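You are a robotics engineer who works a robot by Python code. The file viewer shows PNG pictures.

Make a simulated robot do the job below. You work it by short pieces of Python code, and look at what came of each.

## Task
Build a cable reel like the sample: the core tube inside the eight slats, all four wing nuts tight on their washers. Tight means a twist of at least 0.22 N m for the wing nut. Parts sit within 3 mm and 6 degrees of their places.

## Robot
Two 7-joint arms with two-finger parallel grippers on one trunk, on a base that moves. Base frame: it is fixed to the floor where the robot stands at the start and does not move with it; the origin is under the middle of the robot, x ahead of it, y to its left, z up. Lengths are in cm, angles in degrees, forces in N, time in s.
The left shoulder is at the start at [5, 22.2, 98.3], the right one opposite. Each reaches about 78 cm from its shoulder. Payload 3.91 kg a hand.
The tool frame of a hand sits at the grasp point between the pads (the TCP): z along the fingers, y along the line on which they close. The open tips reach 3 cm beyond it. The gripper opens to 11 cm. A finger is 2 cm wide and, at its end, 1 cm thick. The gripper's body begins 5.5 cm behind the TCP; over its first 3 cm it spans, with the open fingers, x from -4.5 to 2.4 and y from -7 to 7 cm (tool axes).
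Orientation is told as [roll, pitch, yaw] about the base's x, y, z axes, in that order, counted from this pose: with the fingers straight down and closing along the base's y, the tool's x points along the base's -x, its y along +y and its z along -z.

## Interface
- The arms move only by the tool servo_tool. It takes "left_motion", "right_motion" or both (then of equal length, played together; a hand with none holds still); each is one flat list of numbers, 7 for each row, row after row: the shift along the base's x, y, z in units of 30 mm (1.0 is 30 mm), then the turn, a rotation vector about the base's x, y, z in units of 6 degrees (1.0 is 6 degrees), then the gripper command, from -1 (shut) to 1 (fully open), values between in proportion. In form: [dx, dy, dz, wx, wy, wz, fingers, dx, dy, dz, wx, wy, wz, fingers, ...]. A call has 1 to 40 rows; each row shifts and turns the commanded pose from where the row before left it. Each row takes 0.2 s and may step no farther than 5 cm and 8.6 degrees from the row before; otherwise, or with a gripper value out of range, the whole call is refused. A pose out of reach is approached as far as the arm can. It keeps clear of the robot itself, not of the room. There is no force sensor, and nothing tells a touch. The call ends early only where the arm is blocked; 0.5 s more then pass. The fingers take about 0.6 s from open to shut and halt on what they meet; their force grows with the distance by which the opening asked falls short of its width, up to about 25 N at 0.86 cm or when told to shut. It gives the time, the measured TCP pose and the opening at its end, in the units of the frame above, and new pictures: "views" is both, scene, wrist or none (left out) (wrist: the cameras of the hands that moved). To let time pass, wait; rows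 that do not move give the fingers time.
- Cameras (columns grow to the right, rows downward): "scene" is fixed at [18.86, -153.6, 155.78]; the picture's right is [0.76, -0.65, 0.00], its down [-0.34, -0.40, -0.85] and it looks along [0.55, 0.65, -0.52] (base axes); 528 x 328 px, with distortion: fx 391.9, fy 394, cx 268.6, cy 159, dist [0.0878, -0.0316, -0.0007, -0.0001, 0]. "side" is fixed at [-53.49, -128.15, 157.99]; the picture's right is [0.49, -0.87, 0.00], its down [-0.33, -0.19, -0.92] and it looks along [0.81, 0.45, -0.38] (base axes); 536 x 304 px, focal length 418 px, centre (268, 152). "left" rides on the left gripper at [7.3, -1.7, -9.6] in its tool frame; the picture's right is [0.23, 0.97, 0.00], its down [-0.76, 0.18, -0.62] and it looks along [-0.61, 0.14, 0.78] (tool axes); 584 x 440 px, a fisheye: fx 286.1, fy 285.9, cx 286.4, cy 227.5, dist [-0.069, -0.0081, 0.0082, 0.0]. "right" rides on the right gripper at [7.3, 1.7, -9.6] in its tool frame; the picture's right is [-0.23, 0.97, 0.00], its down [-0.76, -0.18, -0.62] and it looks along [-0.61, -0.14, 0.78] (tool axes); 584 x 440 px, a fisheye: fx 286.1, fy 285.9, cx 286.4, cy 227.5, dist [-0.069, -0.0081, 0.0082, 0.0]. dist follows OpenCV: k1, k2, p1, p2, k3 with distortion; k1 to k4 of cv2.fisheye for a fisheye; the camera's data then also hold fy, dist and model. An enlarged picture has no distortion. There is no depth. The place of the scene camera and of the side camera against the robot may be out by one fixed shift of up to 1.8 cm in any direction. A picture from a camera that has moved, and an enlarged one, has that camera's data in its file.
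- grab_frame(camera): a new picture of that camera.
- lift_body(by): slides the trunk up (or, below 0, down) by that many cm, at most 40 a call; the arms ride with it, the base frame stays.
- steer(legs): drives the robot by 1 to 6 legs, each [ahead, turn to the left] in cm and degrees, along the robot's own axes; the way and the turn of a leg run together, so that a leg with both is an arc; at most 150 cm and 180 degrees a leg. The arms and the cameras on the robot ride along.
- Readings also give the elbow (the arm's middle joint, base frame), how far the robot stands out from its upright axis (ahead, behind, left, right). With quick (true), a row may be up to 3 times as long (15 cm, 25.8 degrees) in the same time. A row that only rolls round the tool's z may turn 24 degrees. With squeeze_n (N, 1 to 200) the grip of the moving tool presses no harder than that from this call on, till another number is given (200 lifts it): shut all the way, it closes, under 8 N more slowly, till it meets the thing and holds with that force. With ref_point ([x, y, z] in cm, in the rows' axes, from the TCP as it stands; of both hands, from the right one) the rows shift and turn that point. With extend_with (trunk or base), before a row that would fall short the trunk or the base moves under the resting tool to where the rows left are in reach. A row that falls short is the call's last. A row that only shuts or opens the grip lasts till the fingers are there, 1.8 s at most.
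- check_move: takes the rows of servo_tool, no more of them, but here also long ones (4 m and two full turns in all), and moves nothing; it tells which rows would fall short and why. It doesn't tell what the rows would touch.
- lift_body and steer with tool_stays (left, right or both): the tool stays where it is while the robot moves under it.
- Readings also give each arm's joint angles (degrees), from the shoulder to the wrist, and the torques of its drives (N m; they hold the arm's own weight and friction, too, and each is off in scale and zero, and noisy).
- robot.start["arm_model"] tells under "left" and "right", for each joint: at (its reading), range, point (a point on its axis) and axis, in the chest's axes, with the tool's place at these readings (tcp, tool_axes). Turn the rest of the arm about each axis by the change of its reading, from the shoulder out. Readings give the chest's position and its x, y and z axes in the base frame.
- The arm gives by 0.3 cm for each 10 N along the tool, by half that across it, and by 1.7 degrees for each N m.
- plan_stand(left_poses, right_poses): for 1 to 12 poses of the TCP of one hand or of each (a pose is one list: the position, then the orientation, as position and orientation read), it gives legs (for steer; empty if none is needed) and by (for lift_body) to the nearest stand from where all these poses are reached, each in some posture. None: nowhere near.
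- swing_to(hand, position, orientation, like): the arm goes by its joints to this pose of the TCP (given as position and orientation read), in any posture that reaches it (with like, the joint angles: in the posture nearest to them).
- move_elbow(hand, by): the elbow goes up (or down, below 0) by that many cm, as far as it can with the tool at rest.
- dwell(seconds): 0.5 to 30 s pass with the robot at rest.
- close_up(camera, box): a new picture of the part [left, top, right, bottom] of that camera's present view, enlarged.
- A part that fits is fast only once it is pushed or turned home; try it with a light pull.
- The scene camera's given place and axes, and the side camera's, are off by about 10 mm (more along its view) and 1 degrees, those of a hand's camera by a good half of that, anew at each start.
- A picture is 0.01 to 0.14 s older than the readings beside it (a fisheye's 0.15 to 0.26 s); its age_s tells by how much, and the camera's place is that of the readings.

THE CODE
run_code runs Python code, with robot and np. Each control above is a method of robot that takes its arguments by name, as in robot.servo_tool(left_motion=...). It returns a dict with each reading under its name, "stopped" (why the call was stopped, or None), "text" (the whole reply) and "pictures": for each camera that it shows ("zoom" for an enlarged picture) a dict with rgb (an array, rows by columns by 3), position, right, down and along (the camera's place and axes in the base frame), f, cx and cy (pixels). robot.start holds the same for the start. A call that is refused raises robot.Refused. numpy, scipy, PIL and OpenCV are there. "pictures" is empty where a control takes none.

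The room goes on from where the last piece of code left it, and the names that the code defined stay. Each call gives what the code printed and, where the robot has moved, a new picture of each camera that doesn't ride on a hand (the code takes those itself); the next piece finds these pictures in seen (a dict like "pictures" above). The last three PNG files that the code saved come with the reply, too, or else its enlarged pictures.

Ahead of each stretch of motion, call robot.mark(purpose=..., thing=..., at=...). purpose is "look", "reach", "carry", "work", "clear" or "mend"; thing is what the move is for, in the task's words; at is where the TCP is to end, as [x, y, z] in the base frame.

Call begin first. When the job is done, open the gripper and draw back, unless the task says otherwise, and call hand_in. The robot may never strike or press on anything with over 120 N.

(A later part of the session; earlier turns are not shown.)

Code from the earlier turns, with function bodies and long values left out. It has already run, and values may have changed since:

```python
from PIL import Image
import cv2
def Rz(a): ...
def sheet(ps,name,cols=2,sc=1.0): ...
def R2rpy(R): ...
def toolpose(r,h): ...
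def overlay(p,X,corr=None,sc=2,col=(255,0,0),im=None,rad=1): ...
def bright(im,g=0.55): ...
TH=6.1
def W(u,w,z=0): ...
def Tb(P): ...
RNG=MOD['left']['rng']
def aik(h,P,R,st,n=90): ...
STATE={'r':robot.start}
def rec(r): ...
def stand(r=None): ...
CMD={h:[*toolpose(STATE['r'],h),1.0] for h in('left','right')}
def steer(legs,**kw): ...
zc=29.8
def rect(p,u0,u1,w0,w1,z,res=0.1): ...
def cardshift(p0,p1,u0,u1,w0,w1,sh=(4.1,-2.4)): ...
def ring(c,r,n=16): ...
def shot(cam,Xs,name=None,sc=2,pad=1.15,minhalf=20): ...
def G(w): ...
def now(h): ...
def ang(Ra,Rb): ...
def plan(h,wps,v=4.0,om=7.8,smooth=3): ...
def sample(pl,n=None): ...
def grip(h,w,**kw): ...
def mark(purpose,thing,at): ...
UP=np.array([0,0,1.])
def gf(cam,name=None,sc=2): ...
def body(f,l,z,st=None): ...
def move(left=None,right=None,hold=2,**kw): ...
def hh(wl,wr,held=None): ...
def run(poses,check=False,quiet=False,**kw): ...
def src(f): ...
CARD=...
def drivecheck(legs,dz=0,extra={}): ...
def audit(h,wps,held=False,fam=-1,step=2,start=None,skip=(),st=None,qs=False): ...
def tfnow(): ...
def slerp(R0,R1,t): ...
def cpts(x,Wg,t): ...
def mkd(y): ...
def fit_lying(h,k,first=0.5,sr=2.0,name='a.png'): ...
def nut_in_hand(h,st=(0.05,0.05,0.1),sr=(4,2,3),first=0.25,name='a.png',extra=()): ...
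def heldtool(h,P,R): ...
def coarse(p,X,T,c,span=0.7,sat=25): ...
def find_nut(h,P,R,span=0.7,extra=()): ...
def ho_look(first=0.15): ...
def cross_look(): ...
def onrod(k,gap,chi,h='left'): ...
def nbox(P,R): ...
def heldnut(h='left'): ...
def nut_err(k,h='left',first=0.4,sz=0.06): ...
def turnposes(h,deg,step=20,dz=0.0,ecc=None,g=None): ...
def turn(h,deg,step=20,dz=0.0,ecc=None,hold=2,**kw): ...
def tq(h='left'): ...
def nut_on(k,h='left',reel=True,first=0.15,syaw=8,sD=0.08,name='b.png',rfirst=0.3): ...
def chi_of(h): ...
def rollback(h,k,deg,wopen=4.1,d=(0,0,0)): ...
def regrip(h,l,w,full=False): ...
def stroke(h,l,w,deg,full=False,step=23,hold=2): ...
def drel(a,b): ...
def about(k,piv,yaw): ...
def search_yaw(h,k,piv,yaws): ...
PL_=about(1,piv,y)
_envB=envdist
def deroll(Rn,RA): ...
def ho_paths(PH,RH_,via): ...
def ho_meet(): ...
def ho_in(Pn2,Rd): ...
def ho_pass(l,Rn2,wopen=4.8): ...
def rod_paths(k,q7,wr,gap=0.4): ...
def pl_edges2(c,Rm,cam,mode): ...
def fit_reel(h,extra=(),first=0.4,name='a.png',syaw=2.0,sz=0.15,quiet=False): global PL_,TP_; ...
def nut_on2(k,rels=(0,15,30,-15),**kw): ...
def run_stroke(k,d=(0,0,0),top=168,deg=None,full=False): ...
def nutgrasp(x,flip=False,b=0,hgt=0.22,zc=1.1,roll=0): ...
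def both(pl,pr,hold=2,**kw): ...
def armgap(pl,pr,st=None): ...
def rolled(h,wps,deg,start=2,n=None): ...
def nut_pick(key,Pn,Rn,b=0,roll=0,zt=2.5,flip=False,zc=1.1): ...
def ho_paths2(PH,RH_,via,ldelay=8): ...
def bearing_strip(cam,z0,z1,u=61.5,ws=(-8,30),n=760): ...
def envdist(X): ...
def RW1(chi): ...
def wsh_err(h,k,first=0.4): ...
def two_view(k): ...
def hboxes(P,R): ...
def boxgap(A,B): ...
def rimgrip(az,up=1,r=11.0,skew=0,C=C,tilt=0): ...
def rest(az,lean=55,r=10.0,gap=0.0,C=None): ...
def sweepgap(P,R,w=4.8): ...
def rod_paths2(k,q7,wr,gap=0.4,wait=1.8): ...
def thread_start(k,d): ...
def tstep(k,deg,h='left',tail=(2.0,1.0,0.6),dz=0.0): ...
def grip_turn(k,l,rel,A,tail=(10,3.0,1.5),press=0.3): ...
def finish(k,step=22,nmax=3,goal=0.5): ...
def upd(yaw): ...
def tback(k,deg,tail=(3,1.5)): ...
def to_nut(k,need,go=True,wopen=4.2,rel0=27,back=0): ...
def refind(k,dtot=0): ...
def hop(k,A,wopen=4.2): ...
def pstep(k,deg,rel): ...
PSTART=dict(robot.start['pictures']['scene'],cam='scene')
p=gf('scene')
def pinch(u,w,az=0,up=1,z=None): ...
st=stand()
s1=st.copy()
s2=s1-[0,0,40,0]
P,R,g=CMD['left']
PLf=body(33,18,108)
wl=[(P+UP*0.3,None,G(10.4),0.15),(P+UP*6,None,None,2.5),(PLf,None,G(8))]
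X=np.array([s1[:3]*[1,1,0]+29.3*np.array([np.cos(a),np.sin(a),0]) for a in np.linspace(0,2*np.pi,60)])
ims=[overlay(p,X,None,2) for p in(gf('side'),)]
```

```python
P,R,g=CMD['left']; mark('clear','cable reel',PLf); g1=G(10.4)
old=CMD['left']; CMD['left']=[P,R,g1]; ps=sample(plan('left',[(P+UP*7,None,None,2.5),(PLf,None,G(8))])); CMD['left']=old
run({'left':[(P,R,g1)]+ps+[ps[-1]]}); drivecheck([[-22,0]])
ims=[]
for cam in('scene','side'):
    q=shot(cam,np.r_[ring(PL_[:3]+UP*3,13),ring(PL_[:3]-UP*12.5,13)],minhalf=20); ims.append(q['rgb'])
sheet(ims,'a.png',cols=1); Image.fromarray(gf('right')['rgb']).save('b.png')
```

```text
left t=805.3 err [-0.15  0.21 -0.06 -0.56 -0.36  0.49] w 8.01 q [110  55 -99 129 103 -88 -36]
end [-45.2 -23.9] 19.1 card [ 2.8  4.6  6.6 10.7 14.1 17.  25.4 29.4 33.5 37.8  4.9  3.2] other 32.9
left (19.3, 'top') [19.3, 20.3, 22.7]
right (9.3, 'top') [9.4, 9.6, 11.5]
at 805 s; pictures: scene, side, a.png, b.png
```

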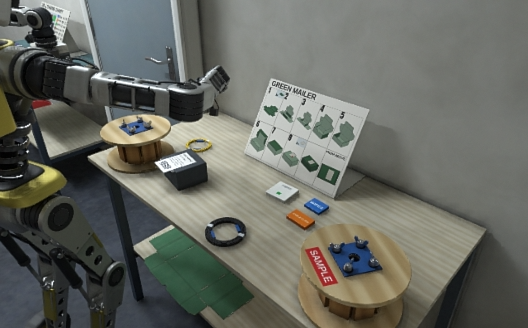

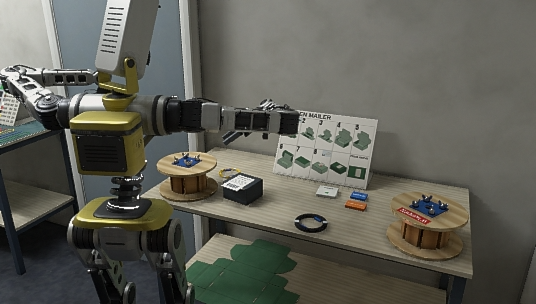

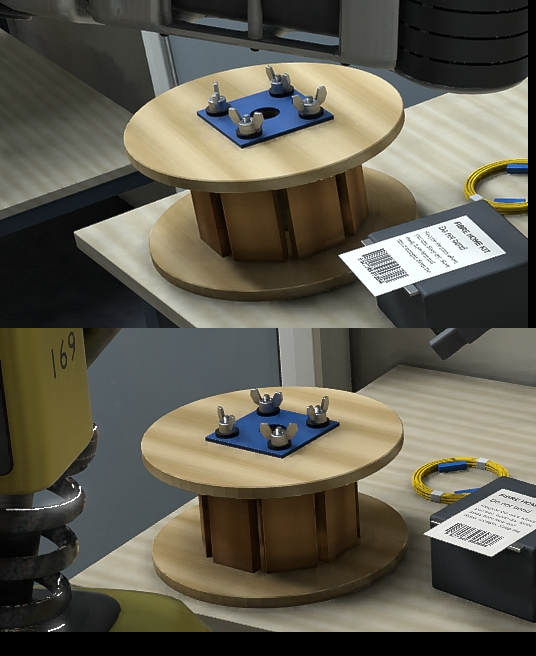

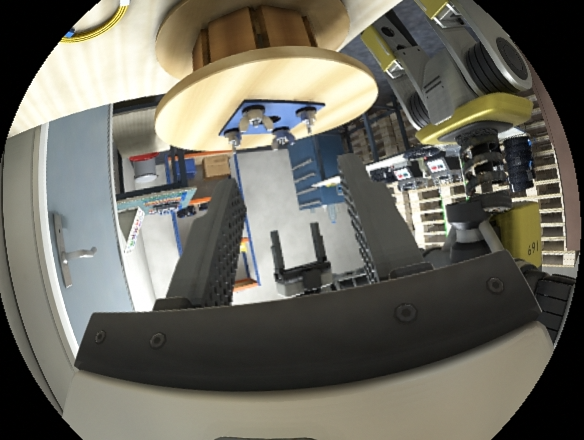

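```python
st=stand(); mark('mend','green cardboard',body(-22,0,0)*[1,1,0]+(now('right')[0]-body(0,0,0))); r=steer([[-22,0]]); print(r.get('stopped'),r['stands out'],r['trunk travel left (down, up)'])
s1=stand(); print(Tb(now('right')[0]).round(1),Tb(now('left')[0]).round(1),Tb(np.array(r['right_elbow'])).round(1),Tb(np.array(r['left_elbow'])).round(1))
p=gf('scene'); print('shift',cardshift(PSTART,p,-2,21,-62,1).round(2))
Pc,Rc,g=CMD['right']
for up in(1,-1):
    P,R=pinch(-9,-44,10,up,z=zc+40); print(up,'turn',round(ang(Rc,R)))
    for mid in((-12,-38,100),(-10,-48,98)):
        wr=[(W(*mid),slerp(Rc,R,0.35),None),(W(-12,-46,82),slerp(Rc,R,0.75),None),(P,R,G(4))]; audit('right',wr,qs=True,step=3); move(right=wr,check=True)
```

```text
stand [-45.106 -24.003 121.3  ] 19.1
None [45.8, 29.3, 51.6, 56.4] [-45.5, 2.8]
[  0.2 -37.7 103.1] [-19.9   4.1 108. ] [-15.5 -67.2 117.7] [-38.3  26.3 126.9]
shift [ 4.25 -2.8  -0.99]
1 turn 157
right 25/14.2[139 -79 -91] 14/14.2[150 -67 -91] 12/14.6[152 -59 -87] 15/13.5[-149  -60 -141] 13/10.1[-123  -83 -152] 20/8.2[-110  -94 -142] 16/7.7[ -92  -98 -129] 13/7.4[ -65 -101 -115] 12/7.6[ -59 -102 -112]
25 rows: right hand would fall short: row 22, 23 (row 22: the arm would meet the robot's body; short by 1.3 cm and 4.0 degrees; another posture of the arm reaches the last pose; with extend_with the robot looks for a place from which the rows are in reach)
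right 25/14.1[139 -80 -92] 11/14.2[153 -73 -97] 11/12.4[152 -76 -91] 14/11.3[-150  -77 -137] 14/8.9[-126  -89 -145] 19/8.0[-110  -95 -140] 16/7.7[ -92  -98 -129] 13/7.4[ -65 -101 -115] 12/7.6[ -59 -102 -112]
25 rows: right hand would fall short: row 22, 23 (row 22: the arm would meet the robot's body; short by 1.3 cm and 4.0 degrees; another posture of the arm reaches the last pose; with extend_with the robot looks for a place from which the rows are in reach)
-1 turn 112
right 28/14.3[135 -78 -91] 15/16.4[116 -56 -82] -1/17.9 8/12.4[-70 -39  54] 30/7.7[-74 -80  58] 13/7.2[ -60 -102   66] 12/7.6[ -59 -102   68]
19 rows: right hand would fall short: row 7 (row 7: joint 4 at its end (1 is at the shoulder); short by 1.9 cm and 6.0 degrees; another posture of the arm reaches the last pose; with extend_with the robot looks for a place from which the rows are in reach)
right 28/14.1[136 -78 -92] 19/14.9[121 -63 -95] 10/16.4[  94  -65 -104] 14/11.3[-83 -36  68] 30/7.7[-74 -80  58] 13/7.2[ -60 -102   66] 12/7.6[ -59 -102   68]
19 rows: every row is in reach
at 807 s; pictures: scene, side
```

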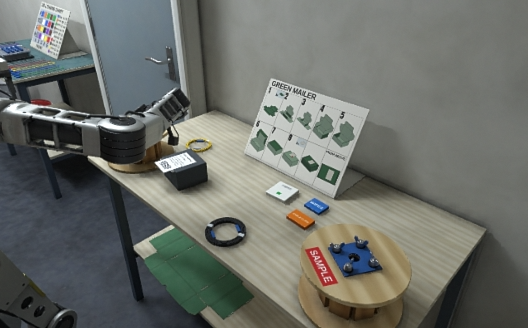

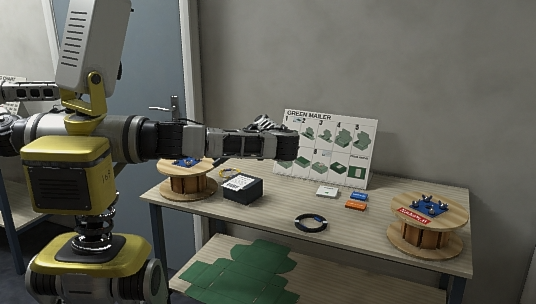

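```python
P,R=pinch(-9,-44,10,-1,z=zc+40); mark('mend','green cardboard',P-UP*40)
wr=[(W(-10,-48,98),slerp(Rc,R,0.35),None),(W(-12,-46,82),slerp(Rc,R,0.75),None),(P,R,G(4))]; move(right=wr,check='go'); print(Tb(np.array(STATE['r']['right_elbow'])).round(1))
r=rec(robot.lift_body(by=-40)); print(r.get('stopped'),r['stands out'],r['trunk travel left (down, up)'])
for h in CMD: CMD[h][0],CMD[h][1]=toolpose(r,h)
print(Tb(now('right')[0]).round(1),Tb(now('left')[0]).round(1),np.round(r['right_joint angles']),Tb(stand()[:3]).round(1))
Image.fromarray(bright(gf('right')['rgb'],.7)).resize((1168,880),Image.LANCZOS).save('a.png')
```

```text
right t=813.0 err [ 0.08  0.11  0.14 -0.   -0.25  0.16] w 3.97 q [  16   35 -114   64  116  100 -114]
[-21.6 -56.1  96.6]
None [39.1, 29.3, 51.6, 45.0] [-24.6, 23.6]
[ -8.8 -43.9  49.2] [-19.8   4.1  87.1] [  17.   35. -115.   64.  117.  101. -113.] [-45.  -23.9 100.4]
at 816 s; pictures: scene, side, a.png
```

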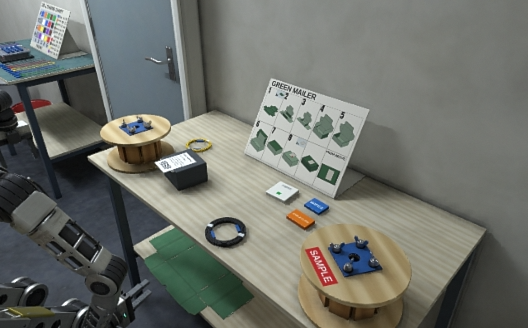

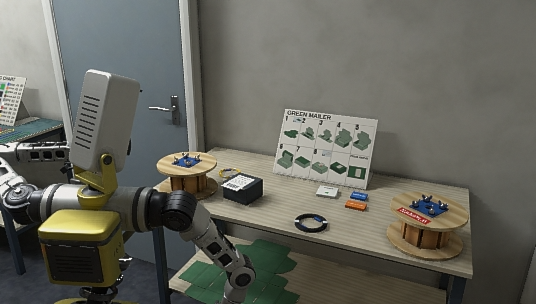

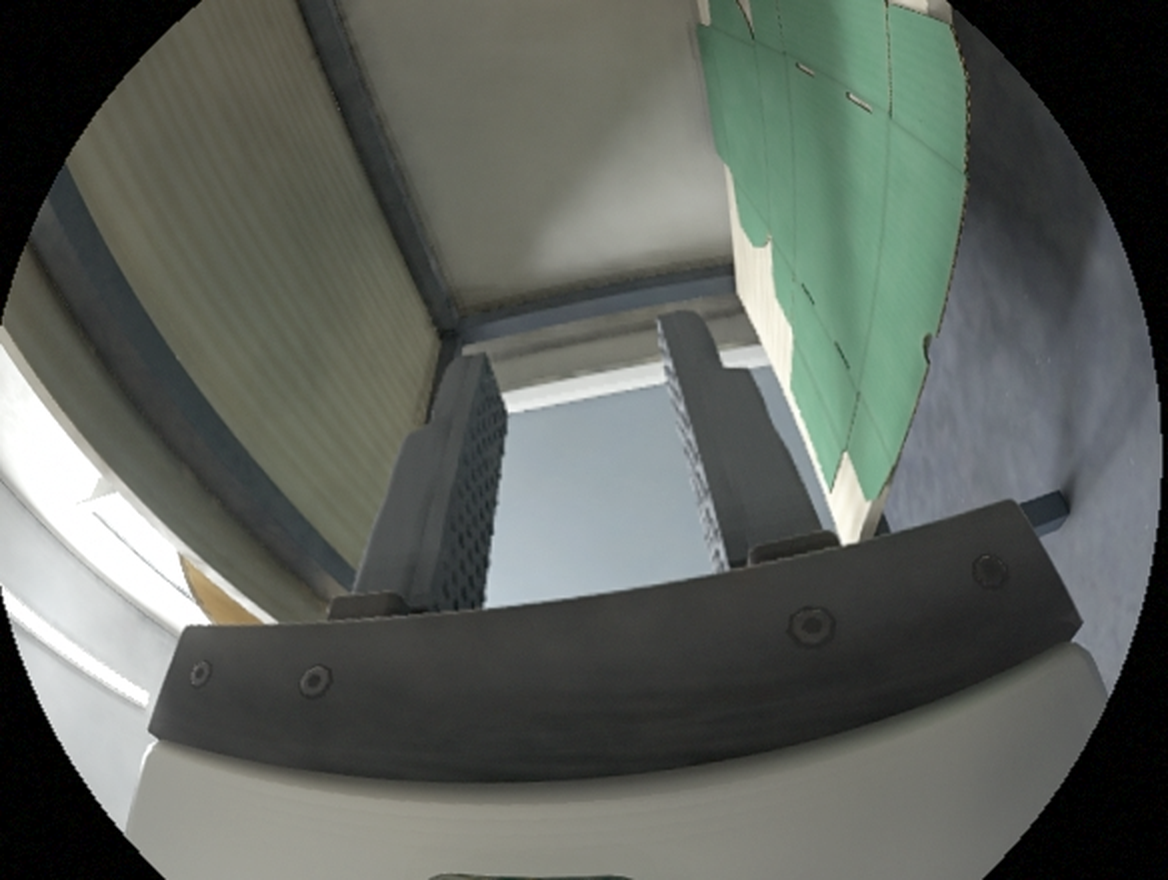

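```python
print(STATE['r']['text'][:1800])
pr=gf('right'); X=np.r_[np.array([W(u,w,zc) for u,w in CARD[:6]]),np.array([W(8.1,w,zc-0.3) for w in np.arange(-66,-8,2.)])]
Image.fromarray(overlay(dict(pr,rgb=bright(pr['rgb'],.7)),X,None,2,rad=2)).save('a.png')
P,R=pinch(4.2,-42,10,-1); print(robot.plan_stand(right_poses=[[*map(float,P),*map(float,R2rpy(R))],[*map(float,W(0,-39.3,zc)),*map(float,R2rpy(R))]])['text'][:300])
```

```text
clock: 816.1
left_position: [31.86, -10.38, 87.2]
left_orientation: [0.2, -0.6, -83.8]
left_width: 8.01
left_joint angles: [109.8, 54.8, -99.2, 129.1, 103.3, -87.8, -35.9]
left_joint torques: [6.28, -1.88, 6.48, 0.4, 0.04, 0.12, 0.08]
left_elbow: [10.91, 10.04, 106.35]
right_position: [47.85, -56.64, 49.21]
right_orientation: [-90.2, 0.1, 106.3]
right_width: 3.97
right_joint angles: [17.0, 35.4, -114.8, 64.2, 117.1, 100.6, -113.4]
right_joint torques: [2.61, 4.24, 1.16, 1.33, -0.32, 0.86, 0.04]
right_elbow: [36.24, -70.05, 75.96]
right hand out of reach, approached as far as the arm can: row 1 (row 1: the arm would meet the robot's body; short by 19.2 cm and 0.0 degrees)
trunk travel left (down, up): [-24.6, 23.6]
robot x, y, heading: [9.77, -40.97, 25.3]
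stands out: [39.1, 29.3, 51.6, 45.0]
chest position: [9.83, -40.78, 100.41]
chest axes: [[0.9046, 0.4262, 0.0], [-0.4262, 0.9046, 0.0], [0.0, 0.0, 1.0]]
legs: [[0.0, 26.6], [16.77, 0.0], [0.0, -26.6]]
by: -20.0
at 816 s; pictures: scene, side, a.png
```

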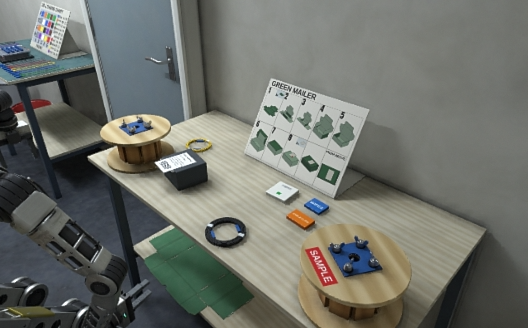

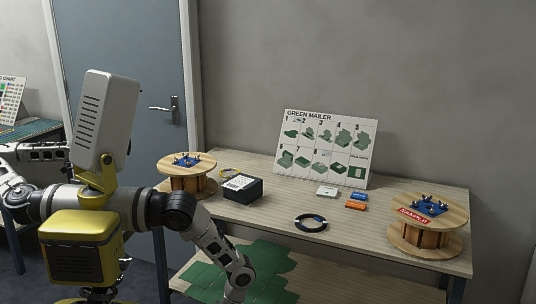

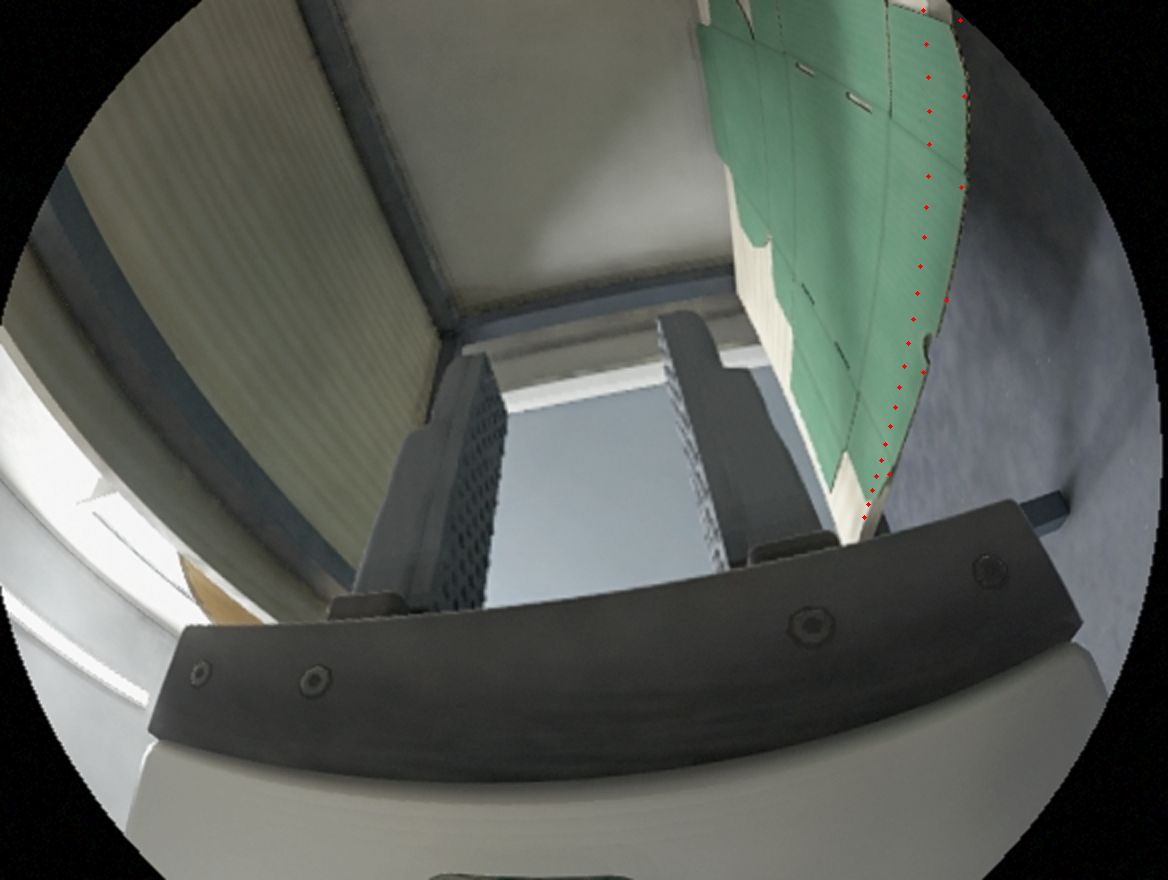

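```python
def pl(P,R): return [*map(float,P),*map(float,R2rpy(R))]
for az in(10,25,40,55):
    for w in(-42,-46,-49):
        P,R=pinch(7.4-3.05*np.cos(np.radians(az))-np.sin(np.radians(az)),w,az,-1); D=Rz(TH)@[-4.0,2.6,0]
        ps=[P-Rz(TH)@[4.2,0,0],P,P+D,P+D-R[:,2]*4]
        print(az,w,robot.plan_stand(right_poses=[pl(q,R) for q in ps])['text'].replace('\n',' ')[:110])
```

```text
10 -42 legs: [[0.0, 26.6], [16.77, 0.0], [0.0, -26.6]] by: -20.0
10 -46 legs: [[0.0, 45.0], [10.61, 0.0], [0.0, -45.0]] by: -20.0
10 -49 legs: [] by: -20.0
25 -42 legs: [[0.0, 15.0]] by: -20.0
25 -46 legs: [[7.5, 0.0]] by: -20.0
25 -49 legs: [[0.0, -90.0], [7.5, 0.0], [0.0, 90.0]] by: -20.0
40 -42 legs: [[0.0, -90.0], [7.5, 0.0], [0.0, 105.0]] by: -20.0
40 -46 legs: [[0.0, -45.0], [10.61, 0.0], [0.0, 45.0]] by: -20.0
40 -49 legs: [[0.0, -45.0], [10.61, 0.0], [0.0, 45.0]] by: -20.0
55 -42 legs: [[0.0, -45.0], [10.61, 0.0], [0.0, 45.0]] by: -20.0
55 -46 legs: [[0.0, -90.0], [15.0, 0.0], [0.0, 105.0]] by: -20.0
55 -49 legs: [[0.0, -90.0], [15.0, 0.0], [0.0, 105.0]] by: -20.0
at 816 s; pictures: scene, side
```

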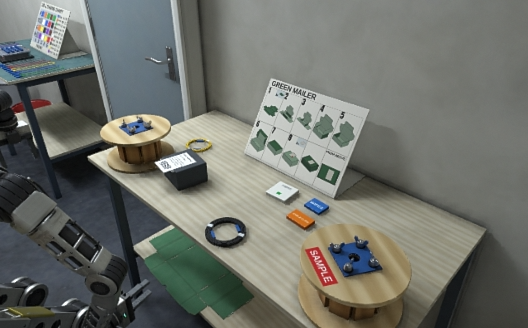

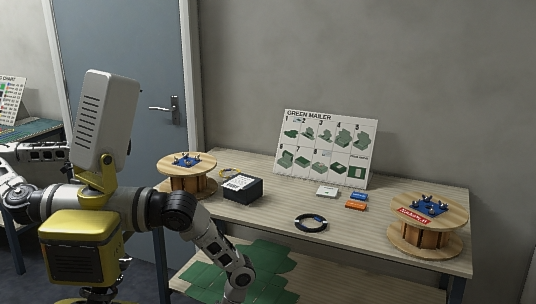

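```python
P,R=pinch(-0.6,-49.3,13,-1); mark('mend','green cardboard',P)
move(right=[(P+UP*22.5,R,G(4))],check='go')
r=rec(robot.lift_body(by=-22.5)); print([l for l in r['text'].splitlines() if 'reach' in l or 'trunk' in l or 'stands' in l],r.get('stopped'))
for h in CMD: CMD[h][0],CMD[h][1]=toolpose(r,h)
print(Tb(now('right')[0]).round(1),Tb(now('left')[0]).round(1),np.round(r['right_joint angles']),Tb(stand()[:3]).round(1))
pr=gf('right'); X=np.r_[np.array([W(u,w,zc) for u,w in CARD[:6]]),np.array([W(8.1,w,zc-0.3) for w in np.arange(-66,-8,2.)])]
Image.fromarray(overlay(dict(pr,rgb=bright(pr['rgb'],.7)),X,None,2,rad=2)).save('a.png')
```

```text
right t=817.6 err [ 0.03 -0.13  0.21 -0.02  0.41 -0.13] w 3.97 q [  26   48 -116   68  114   91 -106]
['trunk travel left (down, up): [-2.1, 46.1]', 'stands out: [39.1, 29.3, 51.6, 49.8]'] None
[ -0.6 -49.5  30.1] [-19.9   4.   64.7] [  26.   48. -117.   68.  115.   91. -106.] [-45.1 -24.   77.9]
at 821 s; pictures: scene, side, a.png
```

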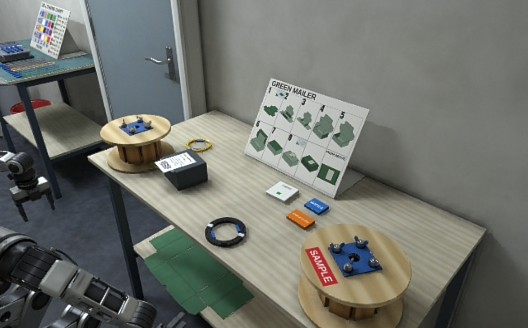

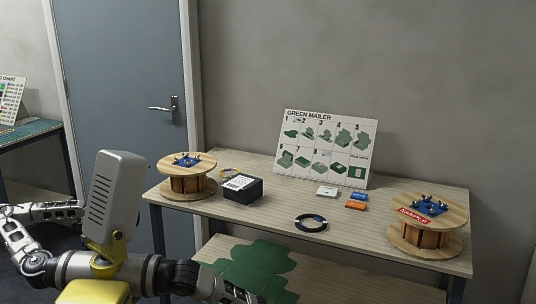

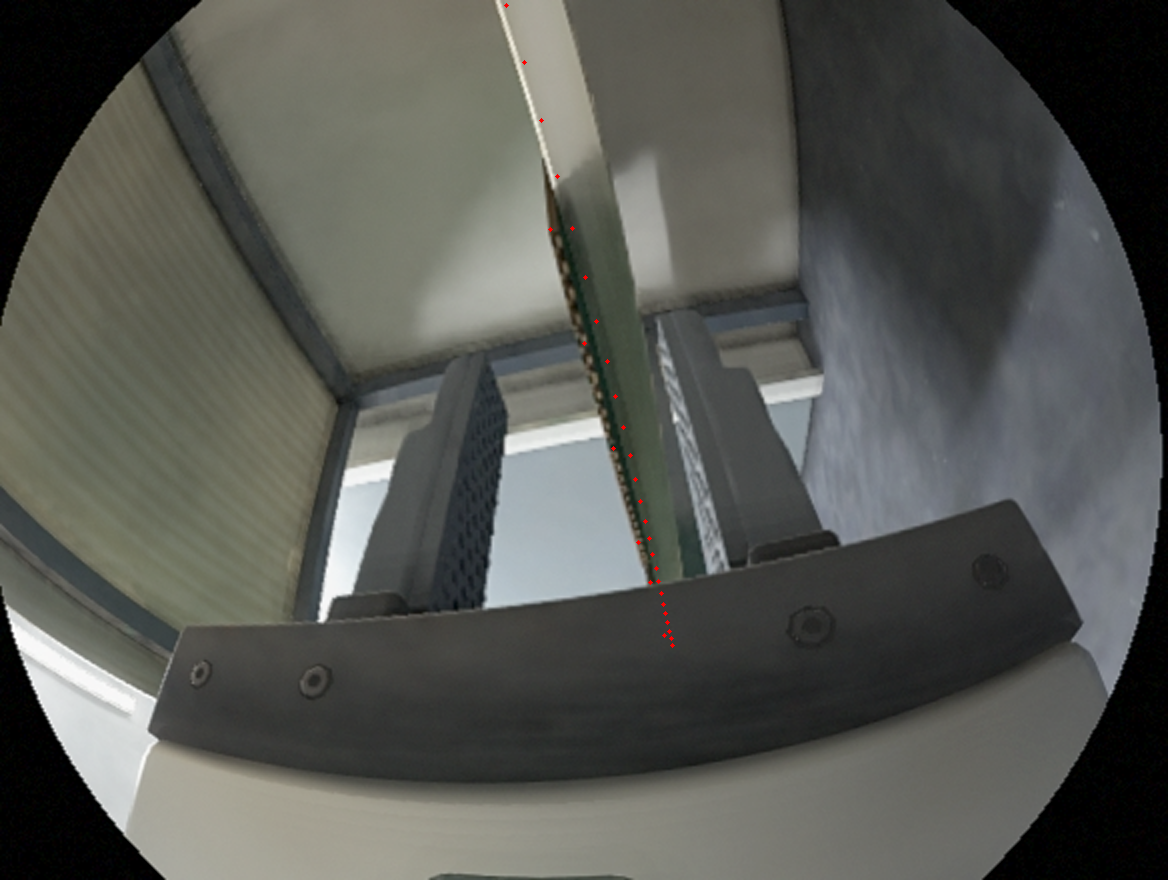

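```python
P,R=pinch(4.05,-48.3,13,-1,z=29.72); D=Rz(TH)@[-3.9,2.3,0]; R2=Rz(1.0)@R; P2=P+D; P3=P2-R2[:,2]*2-Rz(TH)@[2.5,2.5,0]
ok=move(right=[(P,R,G(2.5),1.6),(P2,R2,None,1.2),(P3,R2,None,2)],check=True); print(ok)
if ok:
    mark('mend','green cardboard',P); move(right=[(P,R,G(2.2),1.6)],hold=1); grip('right',0,quiet=True) if False else run({'right':[(P,R,-1)]})
    Image.fromarray(bright(gf('right')['rgb'],.7)).save('a.png'); w=STATE['r']['right_width']; assert w<0.7,w
    mark('mend','green cardboard',P2); move(right=[(P2,R2,-1,1.0)]); print('shift',cardshift(PSTART,gf('scene'),6,21,-62,1,sh=(0.3,-0.5)).round(2))
```

```text
14 rows: every row is in reach
True
 right t=823.0 err [ 0.13  0.03 -0.12 -0.11 -0.1  -0.13] w 2.26 q [  29   44 -114   60  115   84 -104]
 right t=823.6 err [ 0.17 -0.02  0.37  0.17 -1.28 -0.2 ] w 0.2 q [  29   44 -114   60  115   85 -104]
 right t=825.5 err [ 0.28 -0.03  0.22  0.19 -0.88 -0.75] w 0.2 q [  28   44 -115   67  115   90 -110]
shift [ 0.36 -0.21 -0.52]
at 826 s; pictures: scene, side, a.png
```

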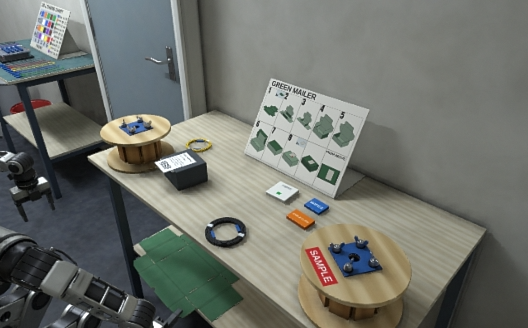

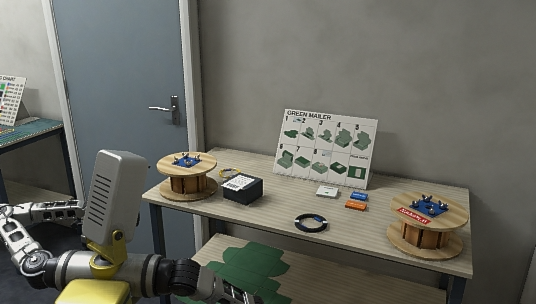

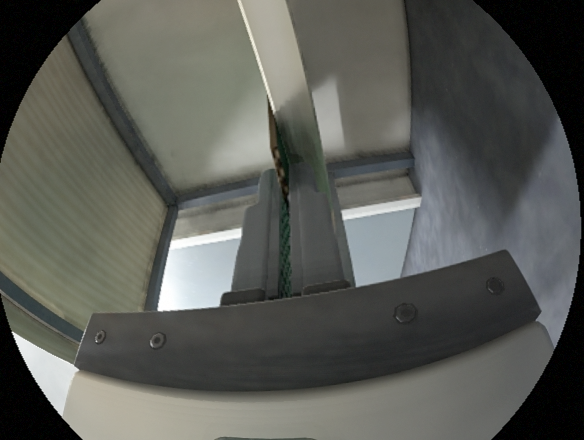

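```python
Pc,Rc,g=CMD['right']; P3=Pc-Rz(TH)@[6.5,7,0]+UP*0.2; g1=G(5)
old=CMD['right']; CMD['right']=[Pc,Rc,g1]; ps=[(Pc+UP*0.15,Rc,g1)]+sample(plan('right',[(Pc-Rz(TH)@[4,2.5,0]+UP*0.2,None,None,2.0),(P3,None,None,2.5)])); CMD['right']=old
if run({'right':ps},check=True):
    mark('clear','green cardboard',P3); run({'right':ps+[ps[-1]]})
print('shift',cardshift(PSTART,gf('scene'),6,21,-62,1,sh=(0.3,-0.3)).round(2),Tb(now('right')[0]).round(1))
ims=[]
for cam in('scene','side'):
    for C in(PL_[:3],W(12.6,-107.2,92.3)):
        ims.append(cv2.resize(shot(cam,np.r_[ring(C+UP*3,13),ring(C-UP*12.5,13)],minhalf=20)['rgb'],(660,400),interpolation=cv2.INTER_LANCZOS4))
sheet(ims,'a.png',cols=2)
Image.fromarray(np.concatenate([PSTART['rgb'],gf('scene')['rgb']],0)).resize((1056,1312),Image.LANCZOS).save('b.png')
```

```text
8 rows: every row is in reach
 right t=827.6 err [ 0.07 -0.01 -0.06 -0.12 -0.13  0.04] w 4.97 q [  20   50 -118   68  112   98 -104]
shift [ 0.32 -0.18 -0.51] [ -6.3 -53.   29.9]
at 828 s; pictures: scene, side, a.png, b.png
```

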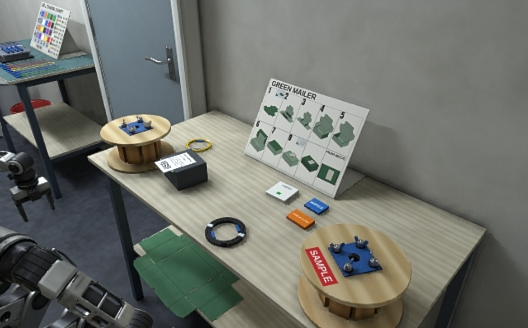

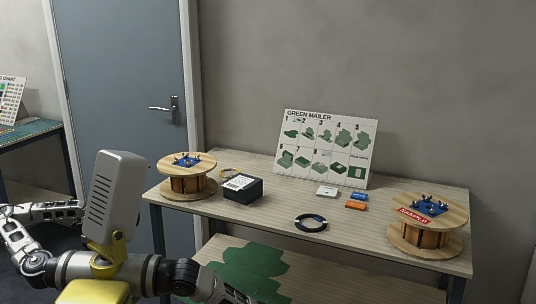

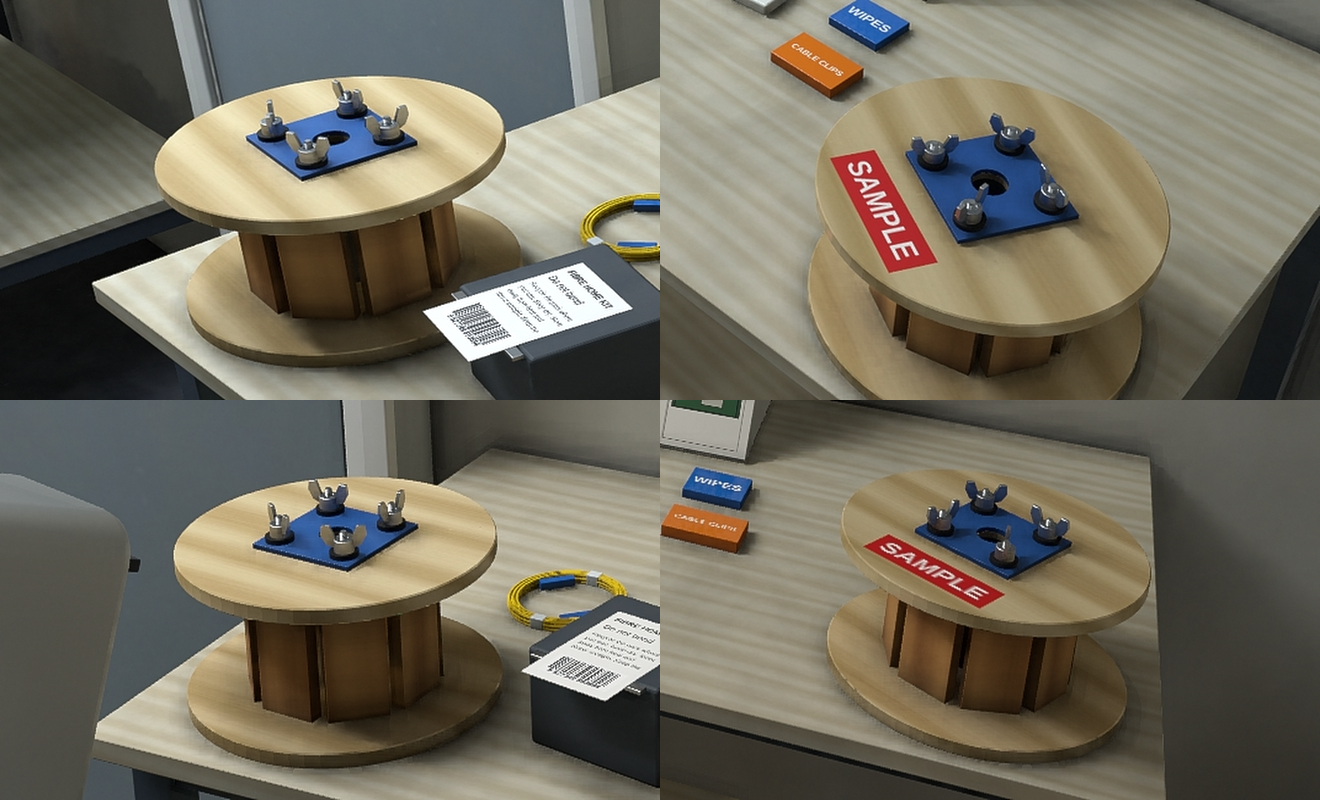

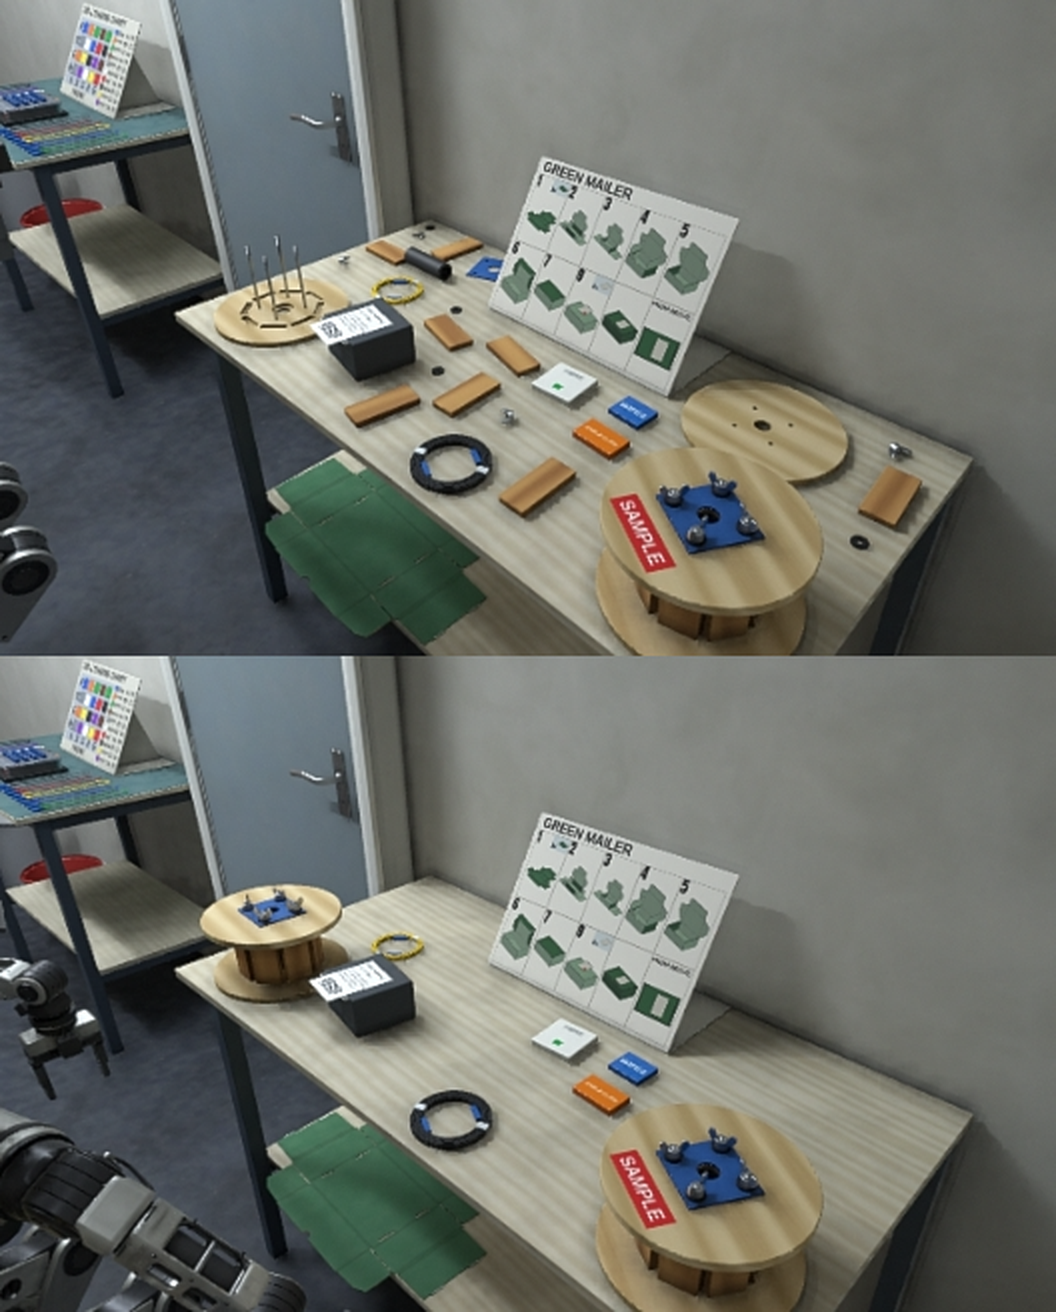

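Request:
hand_in()

```text
Handed in.
```

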